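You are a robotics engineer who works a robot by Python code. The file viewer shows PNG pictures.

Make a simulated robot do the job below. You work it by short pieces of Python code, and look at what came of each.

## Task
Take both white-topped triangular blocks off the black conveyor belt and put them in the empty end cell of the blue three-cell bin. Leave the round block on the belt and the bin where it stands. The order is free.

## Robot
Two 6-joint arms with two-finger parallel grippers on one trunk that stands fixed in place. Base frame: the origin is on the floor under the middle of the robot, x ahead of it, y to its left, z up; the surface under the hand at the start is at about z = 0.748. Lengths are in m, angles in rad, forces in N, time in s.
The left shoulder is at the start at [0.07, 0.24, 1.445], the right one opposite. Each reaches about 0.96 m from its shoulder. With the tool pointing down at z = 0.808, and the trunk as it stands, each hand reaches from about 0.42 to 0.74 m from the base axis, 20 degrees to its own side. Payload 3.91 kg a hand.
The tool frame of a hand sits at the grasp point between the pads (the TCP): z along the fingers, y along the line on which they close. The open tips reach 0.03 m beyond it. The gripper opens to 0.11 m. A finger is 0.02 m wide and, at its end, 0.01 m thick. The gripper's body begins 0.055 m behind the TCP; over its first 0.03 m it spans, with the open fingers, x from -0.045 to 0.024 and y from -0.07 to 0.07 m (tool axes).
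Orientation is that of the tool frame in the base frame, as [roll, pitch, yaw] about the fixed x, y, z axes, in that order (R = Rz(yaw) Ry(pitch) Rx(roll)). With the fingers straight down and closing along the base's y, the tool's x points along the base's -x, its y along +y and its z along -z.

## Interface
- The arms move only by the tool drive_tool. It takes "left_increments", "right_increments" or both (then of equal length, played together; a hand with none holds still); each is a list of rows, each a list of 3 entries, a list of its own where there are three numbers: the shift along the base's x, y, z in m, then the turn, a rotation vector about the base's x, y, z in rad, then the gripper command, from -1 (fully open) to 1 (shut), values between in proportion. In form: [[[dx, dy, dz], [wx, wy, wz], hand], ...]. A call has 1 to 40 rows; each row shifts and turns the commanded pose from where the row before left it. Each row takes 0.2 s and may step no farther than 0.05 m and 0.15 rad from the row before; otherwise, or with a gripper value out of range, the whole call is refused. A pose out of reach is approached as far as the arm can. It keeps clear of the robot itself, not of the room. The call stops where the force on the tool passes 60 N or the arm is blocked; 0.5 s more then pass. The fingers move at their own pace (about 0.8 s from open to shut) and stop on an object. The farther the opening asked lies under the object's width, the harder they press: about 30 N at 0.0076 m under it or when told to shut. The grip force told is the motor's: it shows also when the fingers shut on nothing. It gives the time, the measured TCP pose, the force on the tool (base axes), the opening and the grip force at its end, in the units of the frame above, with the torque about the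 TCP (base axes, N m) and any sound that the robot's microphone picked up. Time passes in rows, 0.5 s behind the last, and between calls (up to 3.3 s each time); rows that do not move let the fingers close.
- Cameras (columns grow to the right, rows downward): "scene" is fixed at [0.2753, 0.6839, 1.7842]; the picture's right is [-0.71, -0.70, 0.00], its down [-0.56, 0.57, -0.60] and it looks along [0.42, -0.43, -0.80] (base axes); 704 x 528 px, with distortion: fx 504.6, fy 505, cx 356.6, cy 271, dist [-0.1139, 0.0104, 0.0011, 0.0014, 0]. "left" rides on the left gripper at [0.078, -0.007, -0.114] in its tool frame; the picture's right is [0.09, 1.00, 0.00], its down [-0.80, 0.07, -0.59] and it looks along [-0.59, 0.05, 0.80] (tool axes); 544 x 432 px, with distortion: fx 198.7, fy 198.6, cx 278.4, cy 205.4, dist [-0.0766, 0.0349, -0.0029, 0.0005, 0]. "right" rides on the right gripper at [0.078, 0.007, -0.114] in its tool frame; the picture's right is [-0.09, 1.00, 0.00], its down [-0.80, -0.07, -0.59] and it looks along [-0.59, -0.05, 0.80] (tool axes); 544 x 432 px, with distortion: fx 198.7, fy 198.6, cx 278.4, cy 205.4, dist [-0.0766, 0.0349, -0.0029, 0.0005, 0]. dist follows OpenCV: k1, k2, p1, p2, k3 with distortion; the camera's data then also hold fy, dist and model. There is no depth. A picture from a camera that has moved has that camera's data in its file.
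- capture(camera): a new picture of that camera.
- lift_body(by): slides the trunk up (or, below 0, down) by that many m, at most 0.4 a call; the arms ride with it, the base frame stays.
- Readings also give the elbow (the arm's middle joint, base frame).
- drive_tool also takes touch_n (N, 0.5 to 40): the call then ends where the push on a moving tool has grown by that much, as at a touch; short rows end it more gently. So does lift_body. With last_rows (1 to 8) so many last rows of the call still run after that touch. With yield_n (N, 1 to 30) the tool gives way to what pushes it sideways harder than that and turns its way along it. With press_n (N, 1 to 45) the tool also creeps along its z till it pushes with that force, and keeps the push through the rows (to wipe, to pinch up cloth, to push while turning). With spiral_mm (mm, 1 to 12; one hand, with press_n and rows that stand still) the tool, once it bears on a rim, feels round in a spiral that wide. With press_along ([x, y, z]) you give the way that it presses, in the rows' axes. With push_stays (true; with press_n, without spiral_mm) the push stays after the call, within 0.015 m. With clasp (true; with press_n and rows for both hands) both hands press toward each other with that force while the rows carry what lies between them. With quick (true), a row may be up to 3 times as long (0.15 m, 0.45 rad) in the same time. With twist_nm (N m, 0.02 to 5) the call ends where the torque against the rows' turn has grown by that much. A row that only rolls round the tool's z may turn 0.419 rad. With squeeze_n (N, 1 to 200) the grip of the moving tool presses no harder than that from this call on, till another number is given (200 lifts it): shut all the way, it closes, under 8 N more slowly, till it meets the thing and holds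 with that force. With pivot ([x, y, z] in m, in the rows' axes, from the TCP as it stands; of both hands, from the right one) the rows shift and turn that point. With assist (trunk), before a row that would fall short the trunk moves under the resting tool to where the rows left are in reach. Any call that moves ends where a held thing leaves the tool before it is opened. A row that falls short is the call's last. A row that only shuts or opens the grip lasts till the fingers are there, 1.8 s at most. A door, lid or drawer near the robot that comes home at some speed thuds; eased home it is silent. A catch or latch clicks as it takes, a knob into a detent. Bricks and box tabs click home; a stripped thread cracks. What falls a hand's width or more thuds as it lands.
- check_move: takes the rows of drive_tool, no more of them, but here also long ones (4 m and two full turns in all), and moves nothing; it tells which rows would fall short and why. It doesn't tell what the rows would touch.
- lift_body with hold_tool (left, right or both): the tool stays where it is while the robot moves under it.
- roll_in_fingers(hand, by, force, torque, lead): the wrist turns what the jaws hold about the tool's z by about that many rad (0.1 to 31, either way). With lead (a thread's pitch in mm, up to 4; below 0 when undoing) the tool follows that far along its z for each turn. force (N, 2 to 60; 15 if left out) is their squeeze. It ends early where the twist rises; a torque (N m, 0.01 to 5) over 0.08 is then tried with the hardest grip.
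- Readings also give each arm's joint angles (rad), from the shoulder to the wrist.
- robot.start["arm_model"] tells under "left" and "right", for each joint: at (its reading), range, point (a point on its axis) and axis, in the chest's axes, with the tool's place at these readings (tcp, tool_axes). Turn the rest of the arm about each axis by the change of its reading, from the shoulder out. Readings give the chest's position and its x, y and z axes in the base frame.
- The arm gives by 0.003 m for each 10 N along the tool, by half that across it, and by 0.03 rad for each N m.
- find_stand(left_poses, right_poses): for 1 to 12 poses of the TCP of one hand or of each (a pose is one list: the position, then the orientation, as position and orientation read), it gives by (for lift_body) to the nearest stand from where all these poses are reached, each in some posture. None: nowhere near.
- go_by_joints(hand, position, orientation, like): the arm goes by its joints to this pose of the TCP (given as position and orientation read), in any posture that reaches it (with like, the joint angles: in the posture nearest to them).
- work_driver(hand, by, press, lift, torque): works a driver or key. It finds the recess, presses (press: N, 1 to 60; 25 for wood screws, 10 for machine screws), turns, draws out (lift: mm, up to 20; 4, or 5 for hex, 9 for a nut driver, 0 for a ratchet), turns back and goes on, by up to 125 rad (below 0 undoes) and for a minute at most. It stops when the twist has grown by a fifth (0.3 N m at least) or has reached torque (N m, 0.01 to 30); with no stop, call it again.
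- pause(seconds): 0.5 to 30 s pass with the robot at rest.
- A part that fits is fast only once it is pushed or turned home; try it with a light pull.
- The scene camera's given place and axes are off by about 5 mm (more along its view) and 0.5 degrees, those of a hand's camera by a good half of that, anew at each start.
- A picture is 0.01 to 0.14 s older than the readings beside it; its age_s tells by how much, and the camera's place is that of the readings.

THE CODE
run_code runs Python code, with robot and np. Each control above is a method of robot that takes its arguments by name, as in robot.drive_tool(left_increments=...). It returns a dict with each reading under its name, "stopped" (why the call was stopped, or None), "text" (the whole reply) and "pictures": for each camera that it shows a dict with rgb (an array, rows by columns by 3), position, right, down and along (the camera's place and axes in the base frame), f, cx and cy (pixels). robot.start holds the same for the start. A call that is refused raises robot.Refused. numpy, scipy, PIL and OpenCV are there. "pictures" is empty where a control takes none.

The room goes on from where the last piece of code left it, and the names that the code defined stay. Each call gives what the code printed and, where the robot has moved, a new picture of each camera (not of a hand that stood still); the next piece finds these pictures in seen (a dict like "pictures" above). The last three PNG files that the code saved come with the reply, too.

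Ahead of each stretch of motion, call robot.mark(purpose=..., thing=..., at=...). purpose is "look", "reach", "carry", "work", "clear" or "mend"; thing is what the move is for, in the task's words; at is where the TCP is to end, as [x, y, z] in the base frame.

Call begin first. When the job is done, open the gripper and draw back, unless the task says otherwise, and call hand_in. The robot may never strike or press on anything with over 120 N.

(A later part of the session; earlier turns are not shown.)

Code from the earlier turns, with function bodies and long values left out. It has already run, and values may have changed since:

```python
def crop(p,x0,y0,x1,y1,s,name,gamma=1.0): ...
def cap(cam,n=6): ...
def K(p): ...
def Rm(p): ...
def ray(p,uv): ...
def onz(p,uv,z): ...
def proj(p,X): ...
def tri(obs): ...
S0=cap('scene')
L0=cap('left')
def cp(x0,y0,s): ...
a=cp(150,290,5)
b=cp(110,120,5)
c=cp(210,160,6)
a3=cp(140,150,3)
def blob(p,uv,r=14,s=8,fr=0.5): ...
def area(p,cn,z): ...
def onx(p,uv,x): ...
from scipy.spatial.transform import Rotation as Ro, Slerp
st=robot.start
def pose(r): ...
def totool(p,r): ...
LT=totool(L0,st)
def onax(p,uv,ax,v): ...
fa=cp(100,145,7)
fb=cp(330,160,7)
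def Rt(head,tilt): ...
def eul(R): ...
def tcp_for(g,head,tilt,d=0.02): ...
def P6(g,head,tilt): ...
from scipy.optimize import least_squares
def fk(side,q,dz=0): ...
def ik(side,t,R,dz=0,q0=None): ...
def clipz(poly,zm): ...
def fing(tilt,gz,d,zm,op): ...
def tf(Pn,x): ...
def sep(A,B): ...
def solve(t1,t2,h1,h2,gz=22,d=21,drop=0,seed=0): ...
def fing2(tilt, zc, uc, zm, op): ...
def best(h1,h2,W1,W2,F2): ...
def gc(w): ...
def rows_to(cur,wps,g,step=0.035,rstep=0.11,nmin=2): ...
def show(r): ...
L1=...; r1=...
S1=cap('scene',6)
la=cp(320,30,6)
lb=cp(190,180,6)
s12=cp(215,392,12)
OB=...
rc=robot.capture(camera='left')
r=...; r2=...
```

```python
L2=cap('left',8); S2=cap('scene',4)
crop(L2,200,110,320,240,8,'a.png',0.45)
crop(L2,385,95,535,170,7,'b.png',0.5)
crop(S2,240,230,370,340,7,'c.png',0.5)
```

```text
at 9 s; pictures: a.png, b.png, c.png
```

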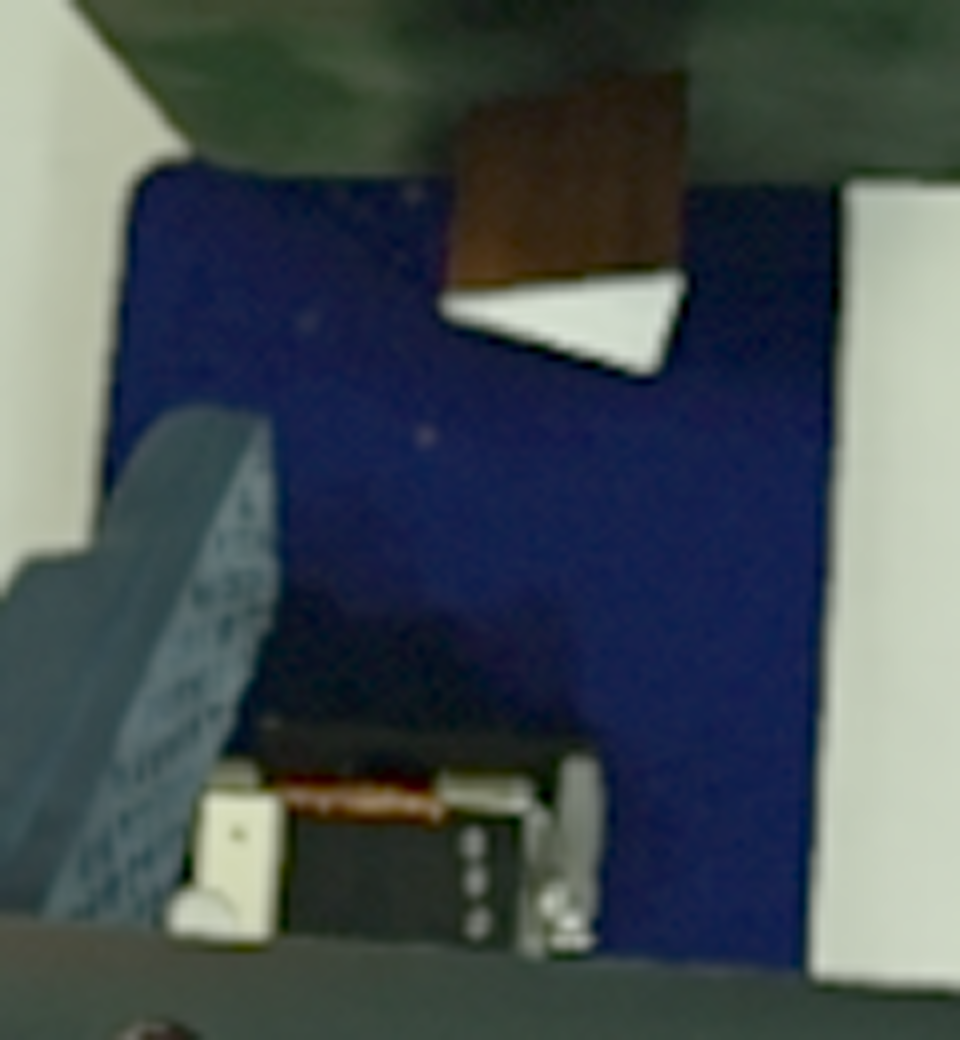

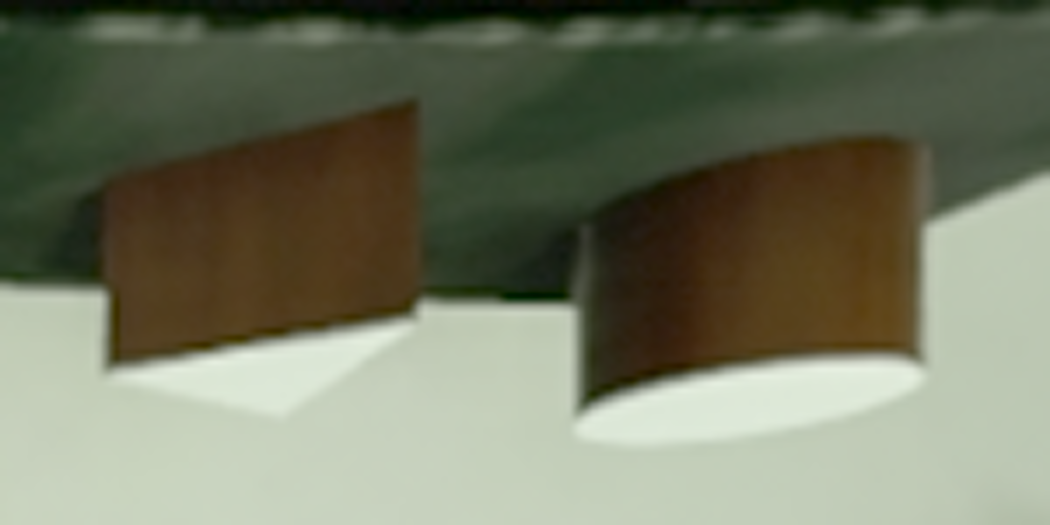

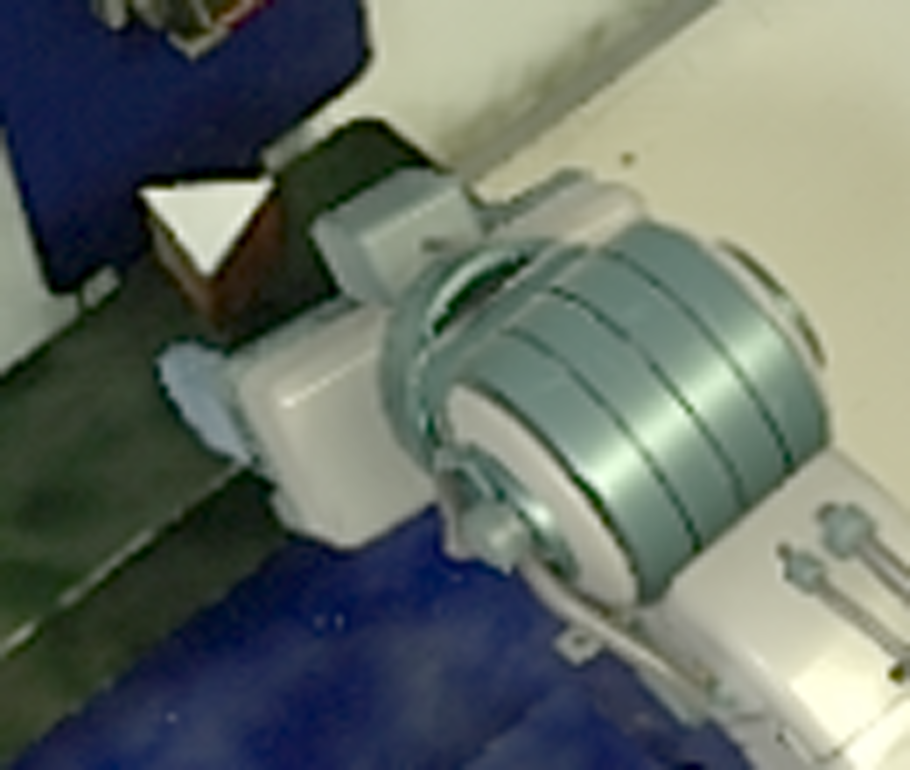

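```python
ma=cp(200,110,8); mb=cp(385,95,7); c15=cp(240,190,15); s7=cp(240,230,7)
OB['T2a'].append((L2,ma(657,379))); OB['T2b']=[OB['T2b'][0],(L2,ma(437,305))]; OB['T2c'].append((L2,ma(686,272))); OB['T2c_foot'].append((L2,ma(690,66)))
OB['T1a'].append((L2,mb(284,419))); OB['T1b'].append((L2,mb(106,373))); OB['T1c'].append((L2,mb(420,315))); OB['T1c_foot'].append((L2,mb(418,98)))
OB['round'].append((L2,mb(750,399)))
OB['cam_red']=[(S0,c15(470,645)),(L2,ma(443,810))]
OB['cam_white']=[(S0,c15(645,548)),(L2,ma(242,792))]
OB['cam_tab']=[(S0,c15(410,712)),(L2,ma(530,802))]
L0['r']=st;L1['r']=r1;L2['r']=r2
# symmetric pairs on the hand, seen by its own camera
SYM=[(fa(411,651),fb(597,657)),(fa(832,682),fb(224,637)),(fa(312,530),fb(660,555)),(fa(533,229),fb(397,233)),(fa(603,218),fb(335,222))]
KN=[(fa(770,112),[0.010,-0.055,0.029]),(fb(163,88),[0.010,0.055,0.029]),(fa(786,258),[-0.010,-0.055,0.029]),(fb(116,225),[-0.010,0.055,0.029])]
def adj(p,x):
    q=dict(p)
    if 'r' in p:
        _,R=pose(p['r']); dt=R@x[6:9]; dR=Ro.from_rotvec(R@x[9:12]).as_matrix()
    elif 'tool' in p:
        dt=x[6:9]; dR=Ro.from_rotvec(x[9:12]).as_matrix()
    else:
        dt=x[0:3]; dR=Ro.from_rotvec(x[3:6]).as_matrix()
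    q['position']=p['position']+dt
    for k in ['right','down','along']: q[k]=dR@p[k]
    return q
LT['tool']=1
SAMEZ=[['in_n-','in_n+','in_f-','in_f+','out_n-','out_n+','out_ff-'],['T1a','T1b','T1c','T2a','T2b','T2c','round'],['T1c_foot','T2c_foot']]
def bundle():
    ks=list(OB); X0=np.array([tri(OB[k])[0] for k in ks])
    cams={id(p):p for k in ks for p,_ in OB[k]}
    by={i:([j for j,k in enumerate(ks) for p,u in OB[k] if id(p)==i],np.array([u for k in ks for p,u in OB[k] if id(p)==i])) for i in cams}
    Y0=np.array([onax(LT,v,0,0.02) for u,v in SYM]);n=len(ks)
    def f(x):
        X=x[12:12+3*n].reshape(-1,3);Y=x[12+3*n:].reshape(-1,3)
        e=[x[0:3]/0.005,x[3:6]/0.006,x[6:9]/0.002,x[9:12]/0.004]
        for i,p in cams.items(): e.append((proj(adj(p,x),X[by[i][0]])-by[i][1]).ravel()/0.45)
        lt=adj(LT,x)
        e.append((proj(lt,Y)-[v for u,v in SYM]).ravel()/0.5); e.append((proj(lt,Y*[1,-1,1])-[u for u,v in SYM]).ravel()/0.5)
        e.append((proj(lt,[k for u,k in KN])-[u for u,k in KN]).ravel()/1.0)
        for g in SAMEZ:
            z=X[[ks.index(k) for k in g],2]; e.append((z-z.mean())/0.0004)
        return np.concatenate(e)
    s=least_squares(f,np.r_[np.zeros(12),X0.ravel(),Y0.ravel()],x_scale=0.001)
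    print('rms',np.sqrt(np.mean(s.fun**2)),s.x[:12]); print(s.x[12+3*n:].reshape(-1,3))
    return s.x[:12],dict(zip(ks,s.x[12:12+3*n].reshape(-1,3)))
XC,PT=bundle()
for k in PT: print(k,PT[k],[np.round(proj(adj(p,XC),PT[k])[0]-u,1).tolist() for p,u in OB[k]])
for T in ['T1','T2']:
    X=np.array([PT[T+k] for k in 'abc']); print(T,X.mean(0),np.linalg.norm(X-np.roll(X,1,0),axis=1),np.degrees(np.arctan2(*(X-X.mean(0))[:,1::-1].T)))
ST=totool(adj(S0,XC),r2)
print('bump',[onax(ST,s7(*u),0,-0.045) for u in [(312,222),(400,168),(358,240),(452,182)]])
print('housing',[onax(ST,s7(*u),0,-0.026) for u in [(240,375),(285,403),(632,200),(590,178)]])
```

```text
rms 0.6837073337669874 [-0.0011 -0.0027 -0.0003  0.0006 -0.0002  0.0068 -0.0025 -0.0025  0.0036 -0.0011  0.0019 -0.0052]
[[ 0.0236  0.0454 -0.0648]
 [ 0.023   0.0252 -0.0642]
 [ 0.0225  0.0553 -0.0558]
 [ 0.0135  0.0654 -0.0065]
 [ 0.0139  0.0598 -0.0052]]
in_n- [0.5885 0.5598 0.8868] [[-0.1, -0.2], [0.0, 0.1], [-0.0, -0.5]]
in_n+ [0.5884 0.6347 0.8867] [[0.1, -0.1], [-0.2, -0.4], [0.5, 0.8]]
in_f- [0.6596 0.5602 0.8867] [[0.0, 0.1], [-0.1, 0.1]]
in_f+ [0.6584 0.6354 0.8868] [[-0.2, 0.2], [-0.2, -0.1]]
out_n- [0.5829 0.5541 0.8867] [[0.4, -0.1], [-0.1, 0.0], [0.5, 0.1]]
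out_n+ [0.5827 0.639  0.8867] [[0.1, 0.0], [-0.2, -0.4], [0.5, 1.0]]
bot_n- [0.5834 0.5534 0.8368] [[-0.1, -0.1], [0.0, -0.1]]
out_ff- [0.8109 0.5548 0.8867] [[0.3, -0.6], [0.6, -0.1]]
cube1 [0.7157 0.5829 0.9065] [[-0.0, -0.1], [0.1, -0.1]]
cube2 [0.7129 0.5557 0.8899] [[0.0, -0.0], [0.0, -0.0]]
cube3 [0.6813 0.5607 0.891 ] [[0.0, 0.5], [-0.2, 0.3]]
cube4 [0.6851 0.5875 0.9065] [[-0.0, -0.0], [0.0, -0.0]]
T1a [0.8709 0.521  0.9281] [[-0.2, -0.7], [0.0, -0.4], [0.2, -0.3]]
T1b [0.8561 0.4844 0.9279] [[-0.3, 0.3], [-0.7, -0.0], [0.1, 0.1]]
T1c [0.8313 0.5146 0.9275] [[0.0, -0.7], [-0.5, 0.1], [0.4, 0.2]]
T1c_foot [0.8335 0.515  0.8951] [[0.0, 0.8], [0.1, -0.4], [-0.2, 0.3]]
T2a [0.9026 0.3506 0.9283] [[-0.5, -0.6], [-0.2, -0.7], [0.1, -0.7]]
T2b [0.8745 0.3177 0.9279] [[-0.2, 0.2], [-0.1, 0.1]]
T2c [0.8583 0.3576 0.9277] [[0.0, 0.5], [-0.1, 0.6], [-0.1, 0.1]]
T2c_foot [0.8618 0.3555 0.895 ] [[-0.0, 0.6], [0.4, -0.1], [-0.4, 0.3]]
round [0.8583 0.5808 0.9278] [[0.2, 0.3], [0.2, -0.2], [-0.1, 0.3]]
green [0.5096 0.6038 0.7859] [[-0.0, 0.0], [-0.0, 0.0]]
knob [0.5451 0.2749 0.7936] [[-0.0, 0.0], [-0.0, -0.0]]
cam_red [0.8762 0.3247 1.0063] [[0.0, -0.0], [0.0, -0.0]]
cam_white [0.873  0.2945 1.0056] [[0.7, -0.4], [0.4, -0.1]]
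cam_tab [0.8741 0.3381 1.0043] [[-0.3, 0.2], [-0.2, 0.1]]
T1 [0.8528 0.5067 0.9278] [0.0401 0.0394 0.0391] [ 38.3417 -81.4269 159.6268]
T2 [0.8785 0.342  0.928 ] [0.0448 0.0432 0.043 ] [ 19.6619 -99.2547 142.1944]
bump [array([-0.045 ,  0.0158, -0.0642]), array([-0.045 , -0.0128, -0.0594]), array([-0.045 ,  0.0179, -0.1037]), array([-0.045 , -0.0115, -0.0991])]
housing [array([-0.026 ,  0.0557, -0.0885]), array([-0.026 ,  0.0585, -0.1302]), array([-0.026 , -0.0424, -0.1276]), array([-0.026 , -0.048 , -0.0904])]
at 9 s; pictures: none, as the robot has not moved
```

```python
SA=adj(S0,XC)
def fittri(p,uv,z,r=14):
    q=dict(p); q['rgb']=255*(p['rgb']/255.)**2.2
    cn=blob(q,uv,r); X=np.array([onz(p,u,z)[:2] for u in cn])
    def f(x):
        N=np.array([[np.cos(x[2]+np.pi+k*2*np.pi/3),np.sin(x[2]+np.pi+k*2*np.pi/3)] for k in range(3)])
        return ((X-x[:2])@N.T).max(1)-x[3]
    s=min((least_squares(f,[*X.mean(0),h,0.012],loss='soft_l1',f_scale=0.0003) for h in (-1.9,-1.57,-1.2,-0.5)),key=lambda s:s.cost)
    return s.x[:2],np.degrees(s.x[2]),s.x[3]*3
F1=fittri(SA,a(323,120),0.928);F2_=fittri(SA,c(358,603),0.928);print(F1,F2_)
def grasp_pose(cen,head,tilt,zc,uc,ht=0.035):
    h=np.radians(head);u=np.array([np.cos(h),np.sin(h),0]);v=np.array([-np.sin(h),np.cos(h),0]);R=Rt(head,tilt)
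    corner=np.array([cen[0],cen[1],zc])-v*ht/6+u*uc
    return corner-0.03*R[:,2]-0.01*R[:,0],R
H2=F2_[1]+90; G2=grasp_pose((F2_[0]+[0.8785,0.342])/2,H2,43,0.913,-0.0005); print(H2,G2[0])
assert abs(H2+9)<4
robot.mark(purpose='reach',thing='white-topped triangular block under the belt camera',at=G2[0].tolist())
rows=rows_to(r,[(G2[0]-0.035*G2[1][:,2],G2[1]),G2],gc(0.058),step=0.018)
print(len(rows),robot.check_move(left_increments=rows)['text'])
r=robot.drive_tool(left_increments=rows); show(r)
L3=cap('left',6); L3['r']=r; S3=cap('scene',4)
crop(L3,210,130,350,250,7,'a.png',0.45); crop(S3,225,180,355,310,7,'b.png',0.5)
```

```text
(array([0.8531, 0.5067]), np.float64(-81.2189371885109), np.float64(0.03388317874678157)) (array([0.8778, 0.3419]), np.float64(-99.83320609158646), np.float64(0.03422150835541265))
-9.833206091586462 [0.8637 0.3385 0.9418]
8 every row is in reach
stopped None pos [0.8644, 0.3394, 0.9412] ori [-3.137, 0.756, 2.967] F [-1.2, 0.7, -0.7] w 0.0581 gf 0.2 q [0.827, 0.195, 0.0, 0.969, 0.363, -1.075, -0.321]
at 11 s; pictures: scene, left, a.png, b.png
```

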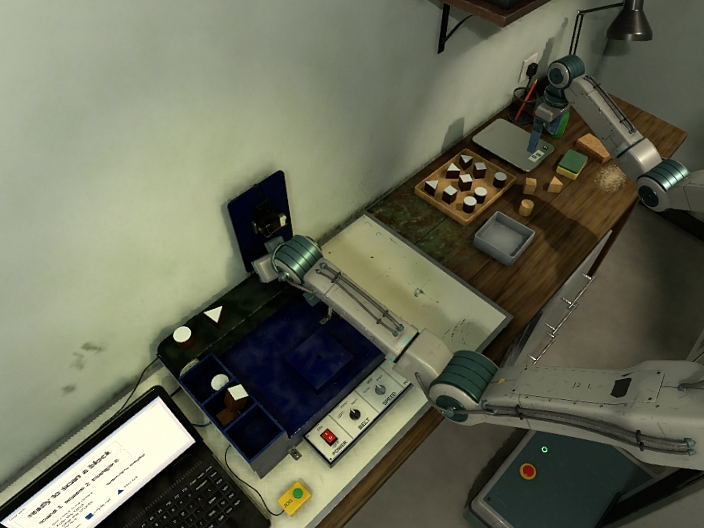

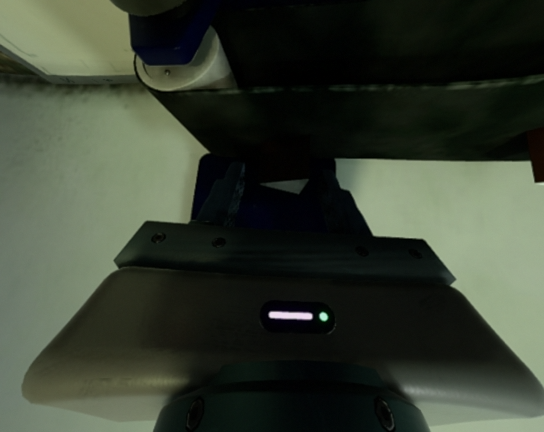

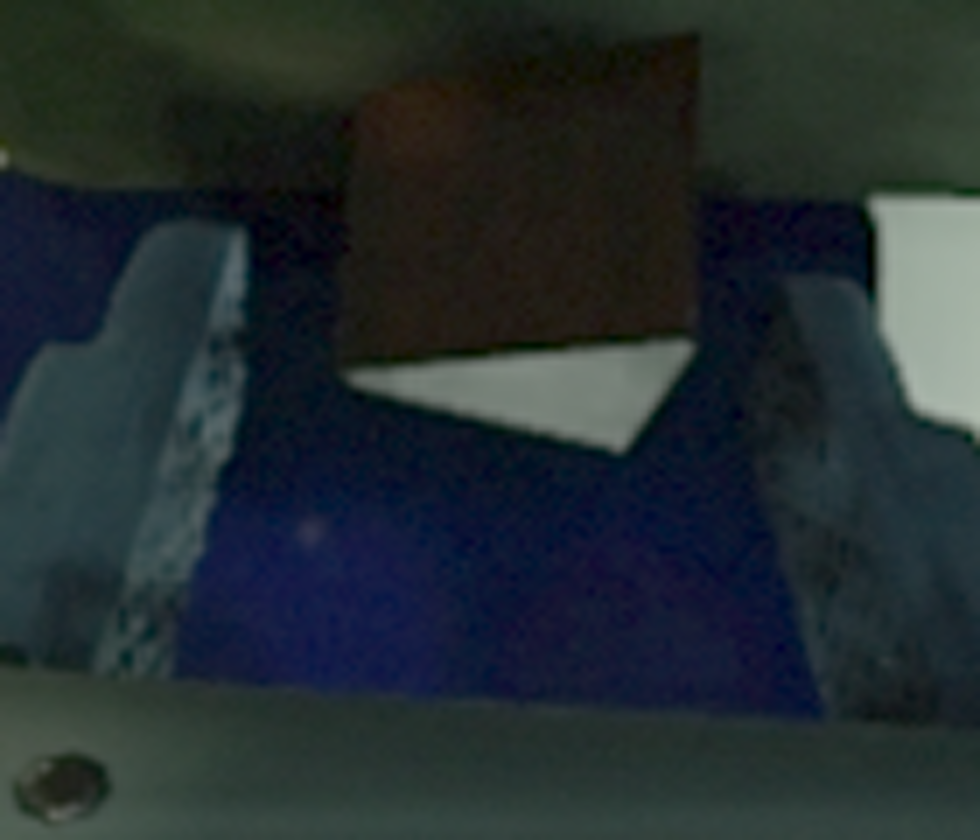

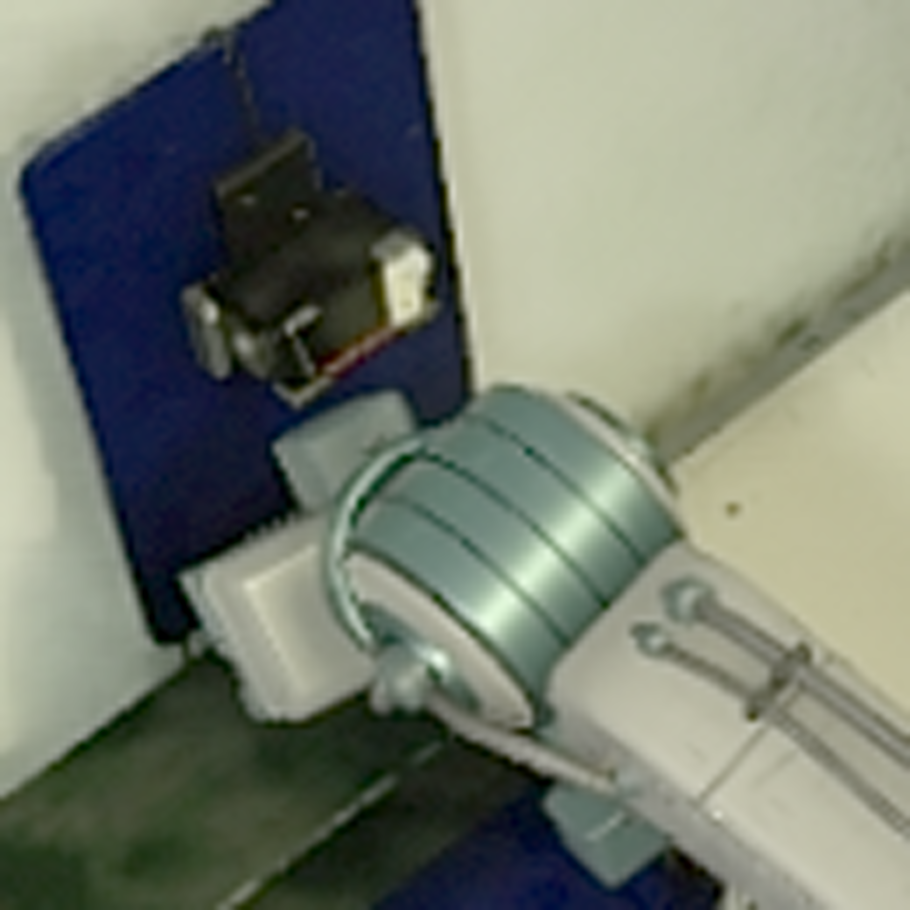

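```python
na=cp(210,130,7)
OB['T2a'].append((L3,na(624,457)));OB['T2b'].append((L3,na(335,375)));OB['T2c'].append((L3,na(698,337)));OB['T2c_foot'].append((L3,na(702,30)))
OB['T2b_foot']=[(L3,na(356,98)),(L2,ma(460,108)),(S0,c(425,622))]; SAMEZ[2].append('T2b_foot')
XC,PT=bundle()
t,R=pose(r)
for k in PT:
    if k[0]=='T' or k[:2]=='in': print(k,PT[k],(R.T@(PT[k]-t)*1000).round(1),[np.round(proj(adj(p,XC),PT[k])[0]-u,1).tolist() for p,u in OB[k]])
for T in ['T1','T2']:
    X=np.array([PT[T+k] for k in 'abc']); print(T,X.mean(0),np.linalg.norm(X-np.roll(X,1,0),axis=1),np.degrees(np.arctan2(*(X-X.mean(0))[:,1::-1].T)))
ST=totool(adj(S0,XC),r); s7b=cp(225,180,7)
print('cam body',[onax(ST,s7b(*u),1,0.014) for u in [(542,808),(615,888),(585,843)]])
```

```text
rms 0.7234341524742574 [-0.0013 -0.0034  0.0001  0.0009 -0.0005  0.0078 -0.0024 -0.0023  0.0038  0.0004  0.0009 -0.005 ]
[[ 0.0243  0.0447 -0.0652]
 [ 0.0239  0.0248 -0.0647]
 [ 0.0231  0.0547 -0.0561]
 [ 0.0137  0.0652 -0.0067]
 [ 0.0141  0.0596 -0.0054]]
in_n- [0.5888 0.5596 0.8866] [ 262.8  168.2 -173.4] [[-0.1, -0.1], [-0.0, 0.1], [0.0, -0.6]]
in_n+ [0.5887 0.6345 0.8865] [ 272.4  241.9 -182.7] [[0.1, -0.2], [-0.2, -0.4], [0.5, 0.8]]
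in_f- [0.66   0.56   0.8865] [ 211.9  181.2 -125.4] [[0.0, 0.2], [-0.1, 0.1]]
in_f+ [0.6588 0.6352 0.8866] [ 222.2  255.  -135.6] [[-0.1, 0.2], [-0.2, -0.1]]
T1a [0.8716 0.5209 0.9278] [ 27.  180.   -7.9] [[-0.2, -0.7], [0.1, -0.5], [0.1, -0.3]]
T1b [0.8568 0.4843 0.9276] [ 33.1 141.3 -13.2] [[-0.3, 0.3], [-0.6, -0.1], [0.1, 0.1]]
T1c [0.8319 0.5146 0.9273] [ 54.9 166.7 -33.5] [[0.1, -0.7], [-0.4, 0.1], [0.4, 0.2]]
T1c_foot [0.8341 0.515  0.8949] [ 75.7 167.6  -8.4] [[0.0, 0.8], [0.2, -0.5], [-0.3, 0.3]]
T2a [0.9042 0.3494 0.9281] [-18.2  17.   35.1] [[-0.4, -1.1], [-0.4, -0.7], [-0.4, -0.7], [0.6, -0.2]]
T2b [0.8754 0.3182 0.9276] [ -1.2 -18.9  19.9] [[-0.4, 0.4], [0.5, 0.0], [-0.5, 0.0]]
T2c [0.8599 0.3565 0.9273] [14.9 16.1  4.9] [[0.1, 0.1], [-0.3, 0.6], [-0.8, 0.2], [0.5, -0.1]]
T2c_foot [0.8624 0.3555 0.8947] [35.4 15.6 30.4] [[0.0, 0.7], [0.6, -0.2], [-0.3, 0.2], [-0.1, 0.1]]
T2b_foot [0.8769 0.3177 0.8947] [ 20.2 -19.   44.9] [[0.0, 0.1], [-0.4, 0.2], [-0.4, 0.6]]
T1 [0.8534 0.5066 0.9276] [0.0402 0.0395 0.0392] [ 38.2837 -81.3639 159.6755]
T2 [0.8798 0.3414 0.9277] [0.0448 0.0425 0.0413] [  18.3108 -100.8257  142.743 ]
cam body [array([ 0.0679,  0.014 , -0.1489]), array([ 0.0892,  0.014 , -0.1818]), array([ 0.0764,  0.014 , -0.1745])]
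at 11 s; pictures: none, as the robot has not moved
```

```python
robot.mark(purpose='reach',thing='white-topped triangular block under the belt camera',at=r['left_position'])
r=robot.drive_tool(left_increments=[[[0,0,0],[0,0,0],1]],squeeze_n=14); show(r); print(r['text'])
rG2=r; L4=cap('left',6); L4['r']=r
crop(L4,210,130,350,250,7,'a.png',0.45)
```

```text
stopped None pos [0.8645, 0.3378, 0.9415] ori [3.141, 0.752, 2.966] F [-0.5, 1.2, 0.6] w 0.0334 gf 14.6 q [0.831, 0.194, 0.0, 0.965, 0.36, -1.079, -0.321]
clock: 12.8
left_position: [0.8645, 0.3378, 0.9415]
left_orientation: [3.141, 0.752, 2.966]
left_wrist_force: [-0.5, 1.2, 0.6]
left_mean force: [-0.01, 0.08, -0.03]
left_moment: [0.0, -0.02, 0.0]
left_width: 0.0334
left_grasp_force: 14.6
left_joint angles: [0.831, 0.194, 0.0, 0.965, 0.36, -1.079, -0.321]
left_elbow: [0.3809, 0.319, 1.0206]
right_position: [0.6845, -0.4659, 0.9344]
right_orientation: [-3.14, -0.004, -3.142]
right_wrist_force: [0.4, -0.2, 0.4]
right_mean force: [-0.04, 0.12, 0.13]
right_moment: [-0.03, 0.0, -0.01]
right_width: 0.1102
right_grasp_force: 0.1
right_joint angles: [0.756, 0.401, 0.0, 1.157, 0.309, -1.937, -0.169]
right_elbow: [0.3445, -0.3971, 1.0125]
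left joints allow a turn about the tool's z of: [2.618, -3.316]
trunk travel left (down, up): [-0.771, 0.169]
chest position: [0.006, -0.0003, 1.2757]
chest axes: [[1.0, 0.0, -0.0039], [0.0, 1.0, 0.0004], [0.0039, -0.0004, 1.0]]
at 13 s; pictures: scene, left, a.png
```

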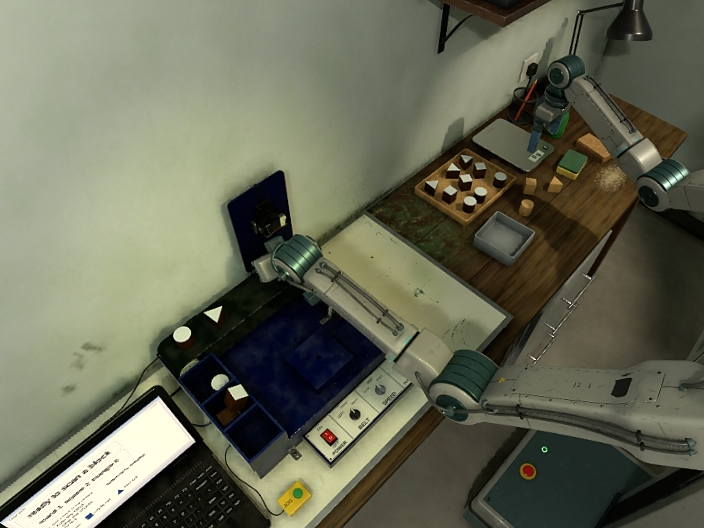

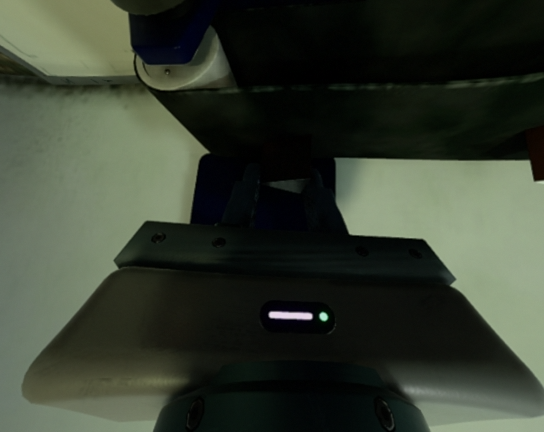

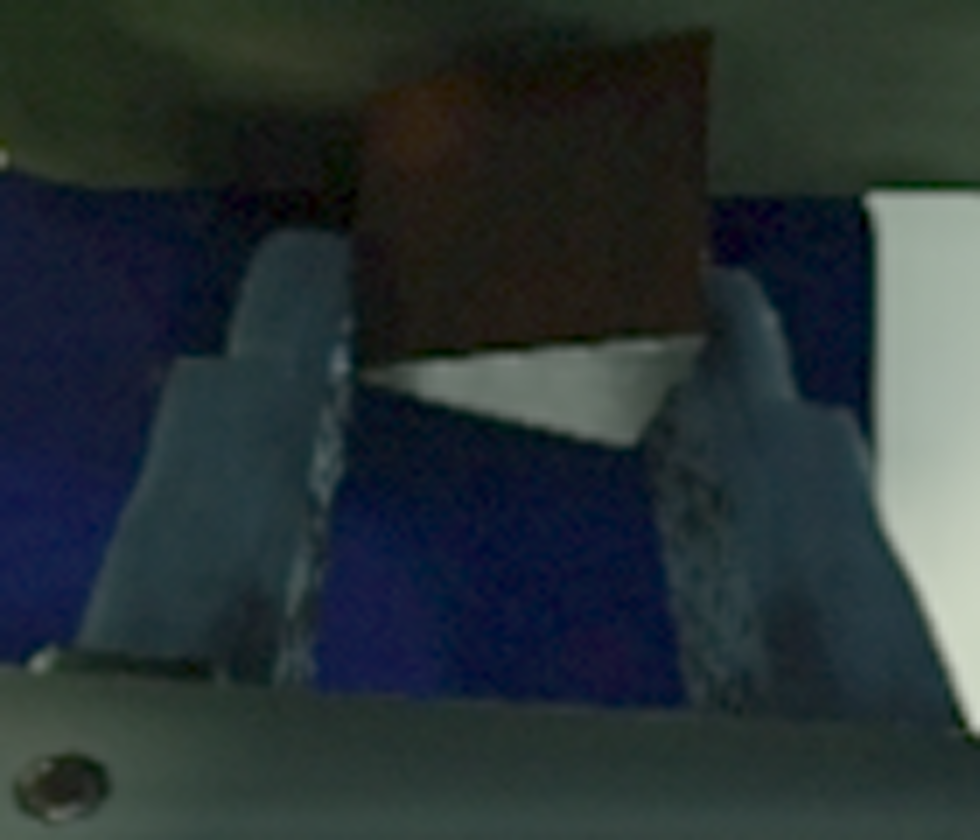

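```python
t,R=pose(r)
robot.mark(purpose='carry',thing='white-topped triangular block to the empty end cell of the blue bin',at=[0.624,0.599,0.888])
wps=[(t+[-0.03,0.005,0.025],R),(np.array([0.72,0.42,0.99]),Rt(35,43)),(np.array([0.635,0.55,0.975]),Rt(82,43)),(np.array([0.624,0.594,0.946]),Rt(90,43))]
rows=rows_to(r,wps,1,step=0.03,rstep=0.11)
ck=robot.check_move(left_increments=rows)['text'];print(len(rows),ck)
if 'every row' in ck:
    r=robot.drive_tool(left_increments=rows); show(r)
    L5=cap('left',8); L5['r']=r; S5=cap('scene',6)
    crop(L5,210,70,360,240,6,'a.png',0.45); crop(S5,195,360,315,480,8,'b.png',0.5)
```

```text
20 every row is in reach
stopped None pos [0.6243, 0.5963, 0.9457] ori [3.141, 0.751, -1.572] F [0.4, 0.3, -0.4] w 0.0333 gf 14.7 q [0.555, 0.464, 0.0, 1.365, -0.346, -1.77, 1.248]
at 17 s; pictures: scene, left, a.png, b.png
```

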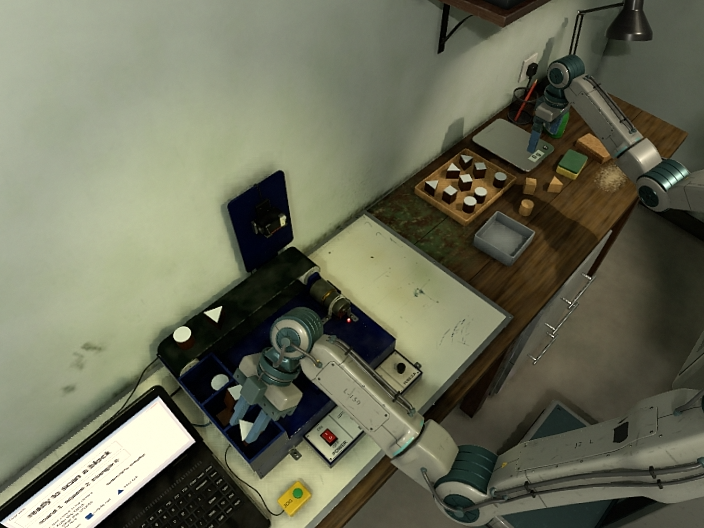

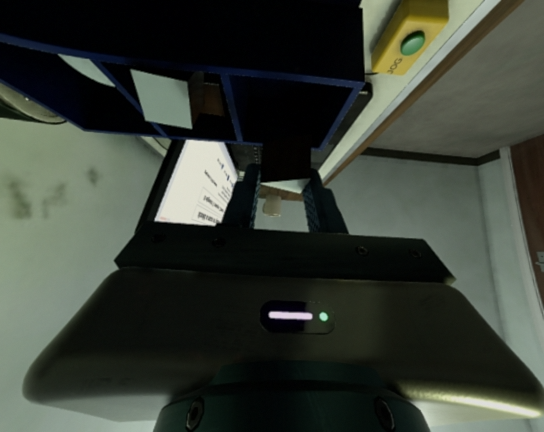

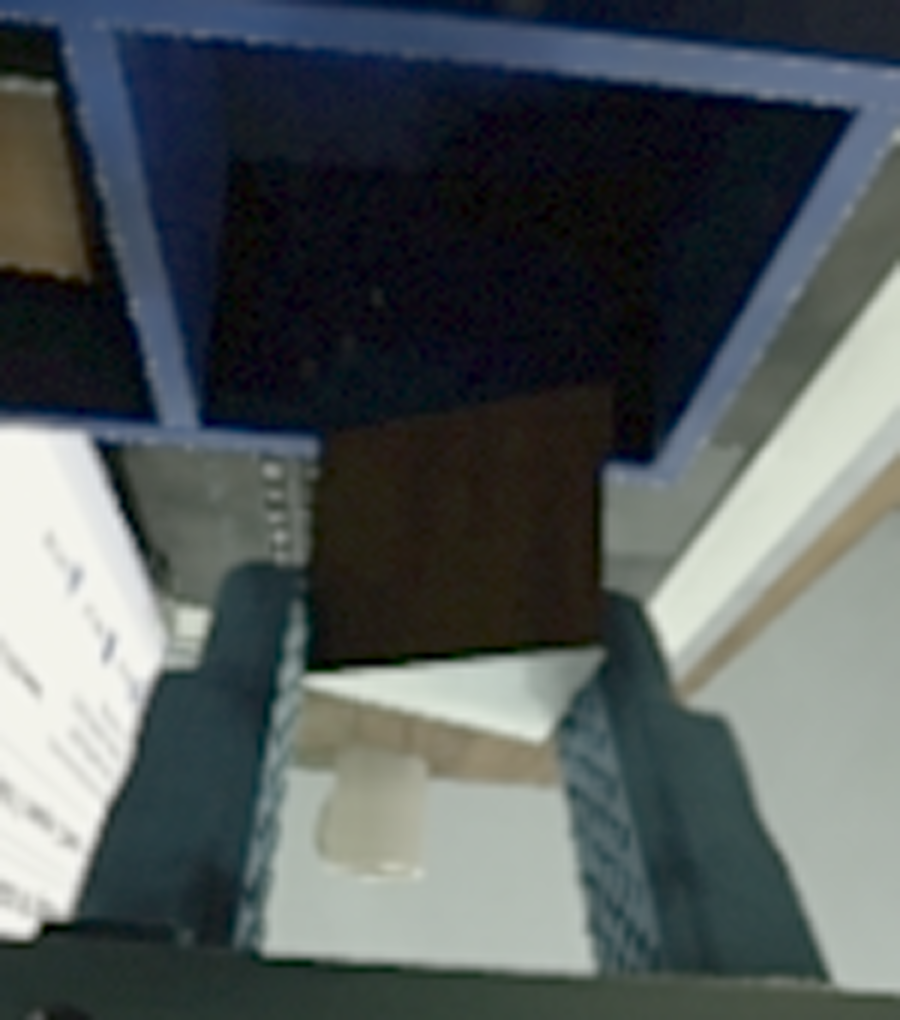

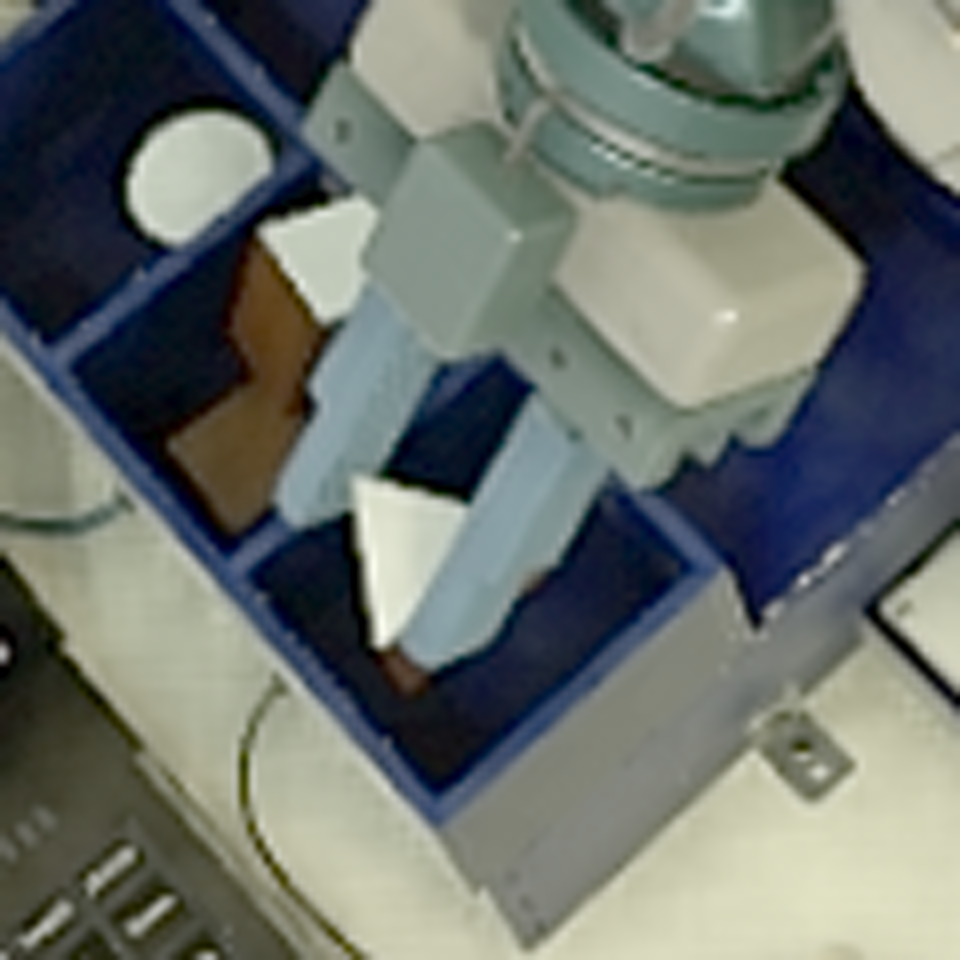

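```python
oa=cp(210,70,6); s8=cp(195,360,8)
OB['in_f-'].append((L5,oa(112,29)));OB['in_n-'].append((L5,oa(858,108)));OB['in_f+'].append((L5,oa(199,425)));OB['in_n+'].append((L5,oa(654,463)))
OB['Ha']=[(S0,s8(378,657)),(L5,oa(543,745))];OB['Hb']=[(S0,s8(354,476)),(L5,oa(299,675))]
XC,PT=bundle()
t,R=pose(r)
for k in PT:
    if k[0]=='H' or k[:2]=='in': print(k,PT[k],(R.T@(PT[k]-t)*1000).round(1),[np.round(proj(adj(p,XC),PT[k])[0]-u,1).tolist() for p,u in OB[k]])
A5=adj(L5,XC);SA=adj(S0,XC)
print('L5 only',[onz(A5,OB[k][-1][1],PT['in_f-'][2]) for k in ['in_f-','in_n-','in_f+','in_n+']])
print('near corner top/bottom',onx(A5,oa(606,646),t[0]-0.017),onx(A5,oa(616,378),t[0]-0.017),'vertex bottom',onx(A5,oa(322,432),t[0]+0.0175))
AT=totool(A5,r)
print('steps',[onax(AT,oa(*u),0,0.011)*1000 for u in [(155,670),(727,716),(197,670),(680,708),(80,915),(830,975)]])
print('floor',onax(A5,oa(232,158),1,0.635))
ST=totool(SA,r);print('bump top',[onax(ST,s8(*u),0,-0.045)*1000 for u in [(362,262),(447,362),(430,140),(515,237)]])
```

```text
rms 0.7293283440613556 [-0.0014 -0.0018  0.0012  0.0009 -0.0011  0.0065 -0.0028 -0.002   0.0047  0.0003 -0.     -0.0056]
[[ 0.0253  0.0435 -0.0657]
 [ 0.0248  0.0241 -0.0651]
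 [ 0.0241  0.0531 -0.0569]
 [ 0.015   0.0632 -0.009 ]
 [ 0.0154  0.0578 -0.0077]]
in_n- [0.5904 0.5604 0.8847] [67.9 33.8 20.1] [[-0.2, -0.1], [0.1, 0.2], [0.2, -0.6], [0.0, -0.1]]
in_n+ [0.5903 0.6356 0.8843] [13.2 34.  71.7] [[0.1, -0.1], [-0.4, -0.4], [0.6, 0.6], [0.1, 0.3]]
in_f- [0.6615 0.5608 0.8846] [ 67.6 -37.2  20.4] [[0.1, 0.3], [0.1, -0.2], [-0.1, -0.0]]
in_f+ [0.6611 0.6363 0.8844] [ 12.6 -36.8  72.2] [[-0.3, 0.2], [-0.5, 0.0], [0.2, 0.3]]
Ha [0.607  0.6286 0.9325] [-14.5  17.3  31.7] [[-0.4, -0.3], [0.3, -0.1]]
Hb [0.6413 0.6069 0.9317] [  1.8 -17.   17.5] [[0.2, 0.2], [-0.1, 0.0]]
L5 only [array([0.6614, 0.5608, 0.8846]), array([0.5904, 0.5606, 0.8846]), array([0.6611, 0.6353, 0.8846]), array([0.5907, 0.6344, 0.8846])]
near corner top/bottom [0.6073 0.5888 0.9311] [0.6073 0.5877 0.8994] vertex bottom [0.6418 0.6245 0.8898]
steps [array([ 11.    , -31.1888,   0.3637]), array([11.    , 30.5231,  0.321 ]), array([ 11.    , -26.8434,   1.0452]), array([11.    , 25.4494,  1.2035]), array([ 11.    , -30.4345, -38.6996]), array([ 11.    ,  30.5622, -39.8302])]
floor [0.6607 0.635  0.8372]
bump top [array([-45.    , -12.9522, -63.3223]), array([-45.    ,  15.5617, -62.0811]), array([-45.    , -12.3749, -96.678 ]), array([-45.    ,  15.3865, -95.5158])]
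at 17 s; pictures: none, as the robot has not moved
```

```python
robot.mark(purpose='carry',thing='white-topped triangular block to the empty end cell of the blue bin',at=[0.6262,0.600,0.884])
Rb=Rt(90,43)
rows=rows_to(r,[(np.array([0.6259,0.5975,0.925]),Rb),(np.array([0.6262,0.600,0.8835]),Rb)],1,step=0.008)
r=robot.drive_tool(left_increments=rows,touch_n=3.5); show(r)
L6=cap('left',8); L6['r']=r; S6=cap('scene',6)
crop(L6,150,100,420,250,4,'a.png',0.45); crop(S6,205,375,305,480,9,'b.png',0.5)
```

```text
stopped None pos [0.6275, 0.5985, 0.8845] ori [3.141, 0.751, -1.572] F [0.1, 1.2, -0.6] w 0.0333 gf 14.1 q [0.522, 0.435, 0.0, 1.248, -0.36, -1.641, 1.318]
at 20 s; pictures: scene, left, a.png, b.png
```

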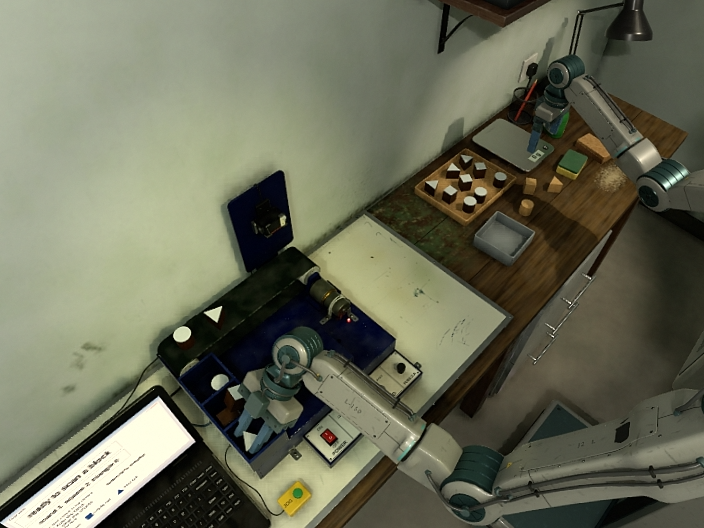

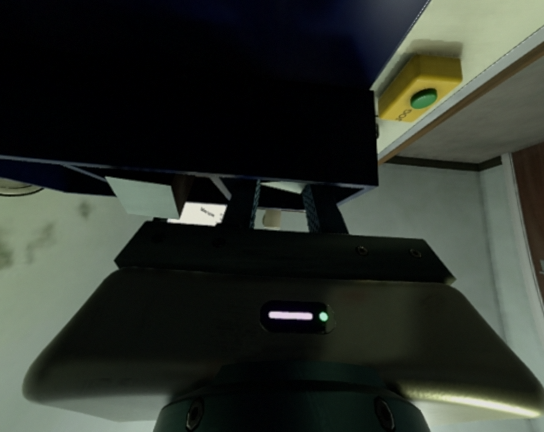

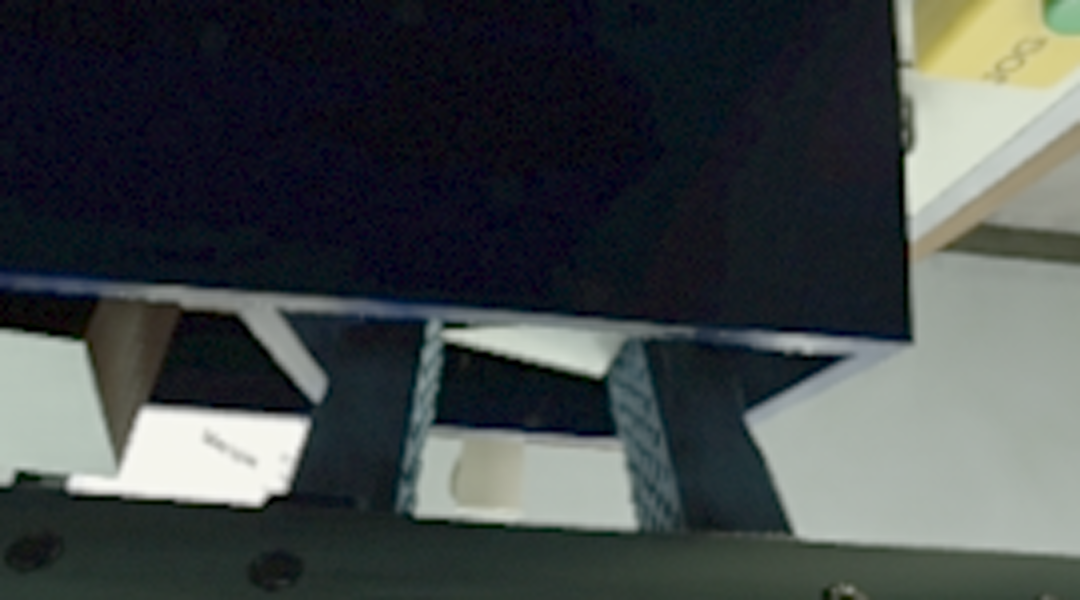

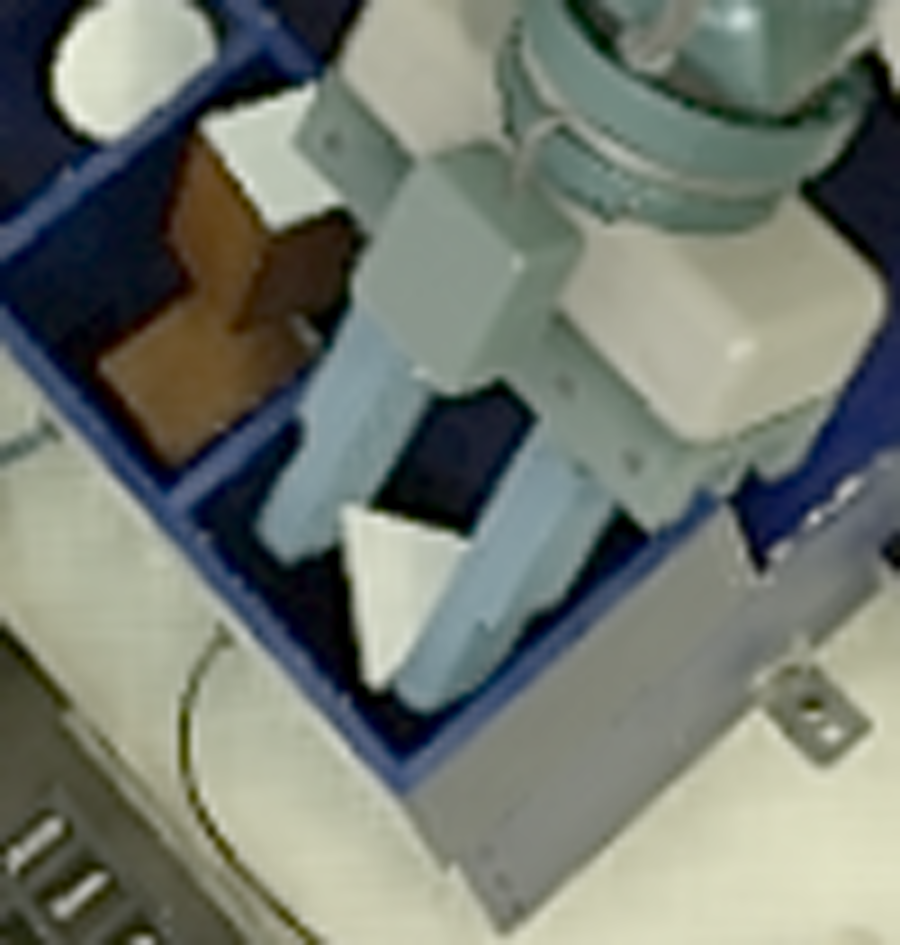

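```python
s9=cp(205,375,9)
print(onz(SA,s9(372,697),0.8705),onz(SA,s9(341,504),0.8705))
r=robot.drive_tool(left_increments=[[[-0.0007,0.0012,-0.0008],[0,0,0],1]]*2+[[[0,0,-0.001],[0,0,0],1]]*2,touch_n=3); show(r)
S6=cap('scene',6); crop(S6,205,375,305,480,9,'b.png',0.5)
```

```text
[0.6099 0.631  0.8705] [0.646  0.6105 0.8705]
stopped None pos [0.6248, 0.6013, 0.8826] ori [3.139, 0.752, -1.574] F [-0.5, 0.6, 0.7] w 0.0333 gf 14.7 q [0.517, 0.438, 0.0, 1.244, -0.356, -1.632, 1.323]
at 21 s; pictures: scene, left, b.png
```

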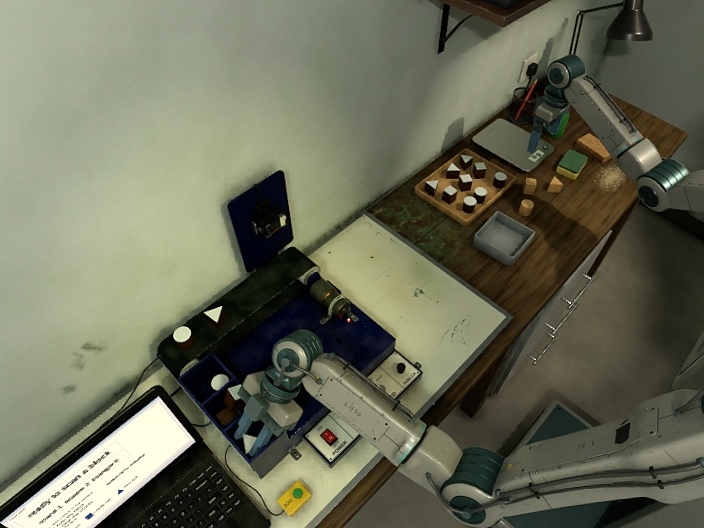

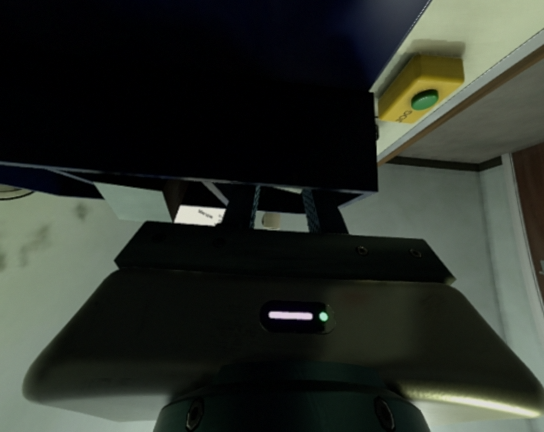

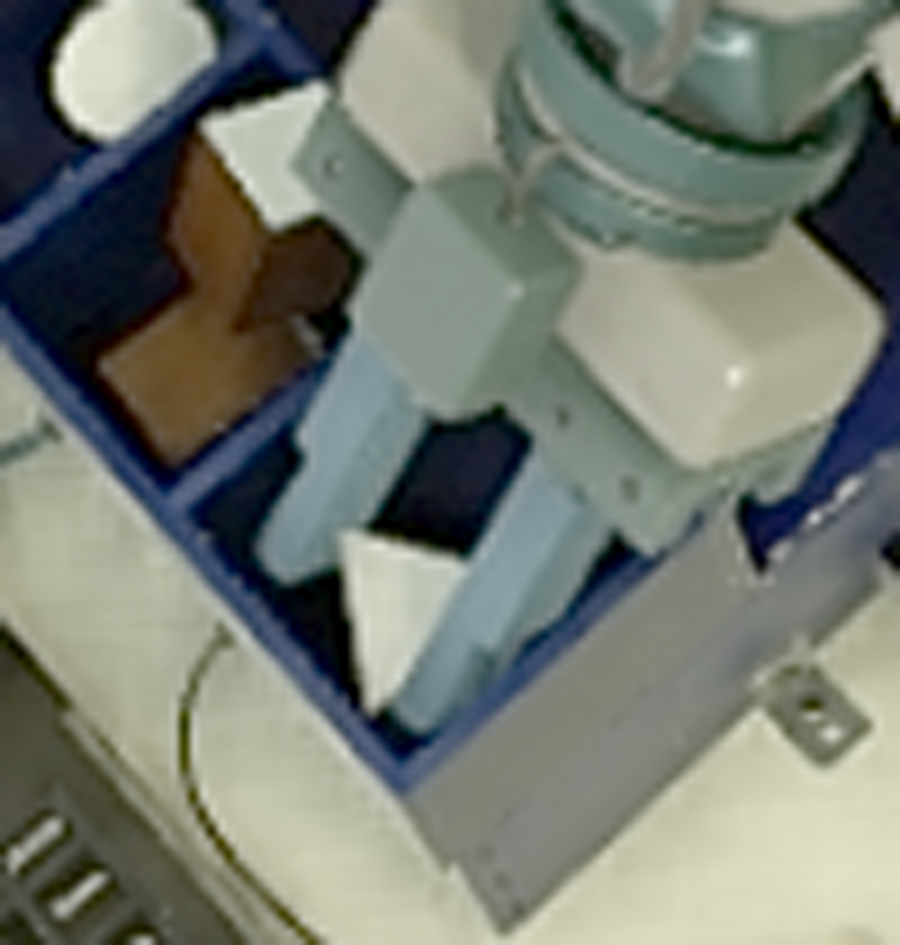

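```python
t,R=pose(r)
robot.mark(purpose='clear',thing='white-topped triangular block in the end cell',at=[0.626,0.58,0.94])
g=gc(0.038)
r=robot.drive_tool(left_increments=[[[0.0005,0,0],[0,0,0],g],[[0,0,0],[0,0,0],g]]); show(r)
if r['left_width']>0.0365:
    rows=rows_to(r,[(np.array([0.6258,0.58,0.94]),Rb)],g,step=0.014)
    r=robot.drive_tool(left_increments=rows); show(r)
L7=cap('left',8); L7['r']=r; S7=cap('scene',6)
crop(L7,210,70,360,240,6,'a.png',0.45); crop(S7,205,375,305,480,9,'b.png',0.5)
```

```text
stopped None pos [0.6257, 0.6014, 0.8796] ori [3.141, 0.752, -1.574] F [0.6, 0.2, 0.8] w 0.0382 gf 0.0 q [0.517, 0.438, 0.0, 1.241, -0.358, -1.628, 1.325]
stopped None pos [0.6255, 0.5804, 0.94] ori [3.141, 0.752, -1.574] F [0.2, 0.6, 0.1] w 0.0382 gf 0.0 q [0.546, 0.436, 0.0, 1.379, -0.372, -1.778, 1.253]
at 24 s; pictures: scene, left, a.png, b.png
```

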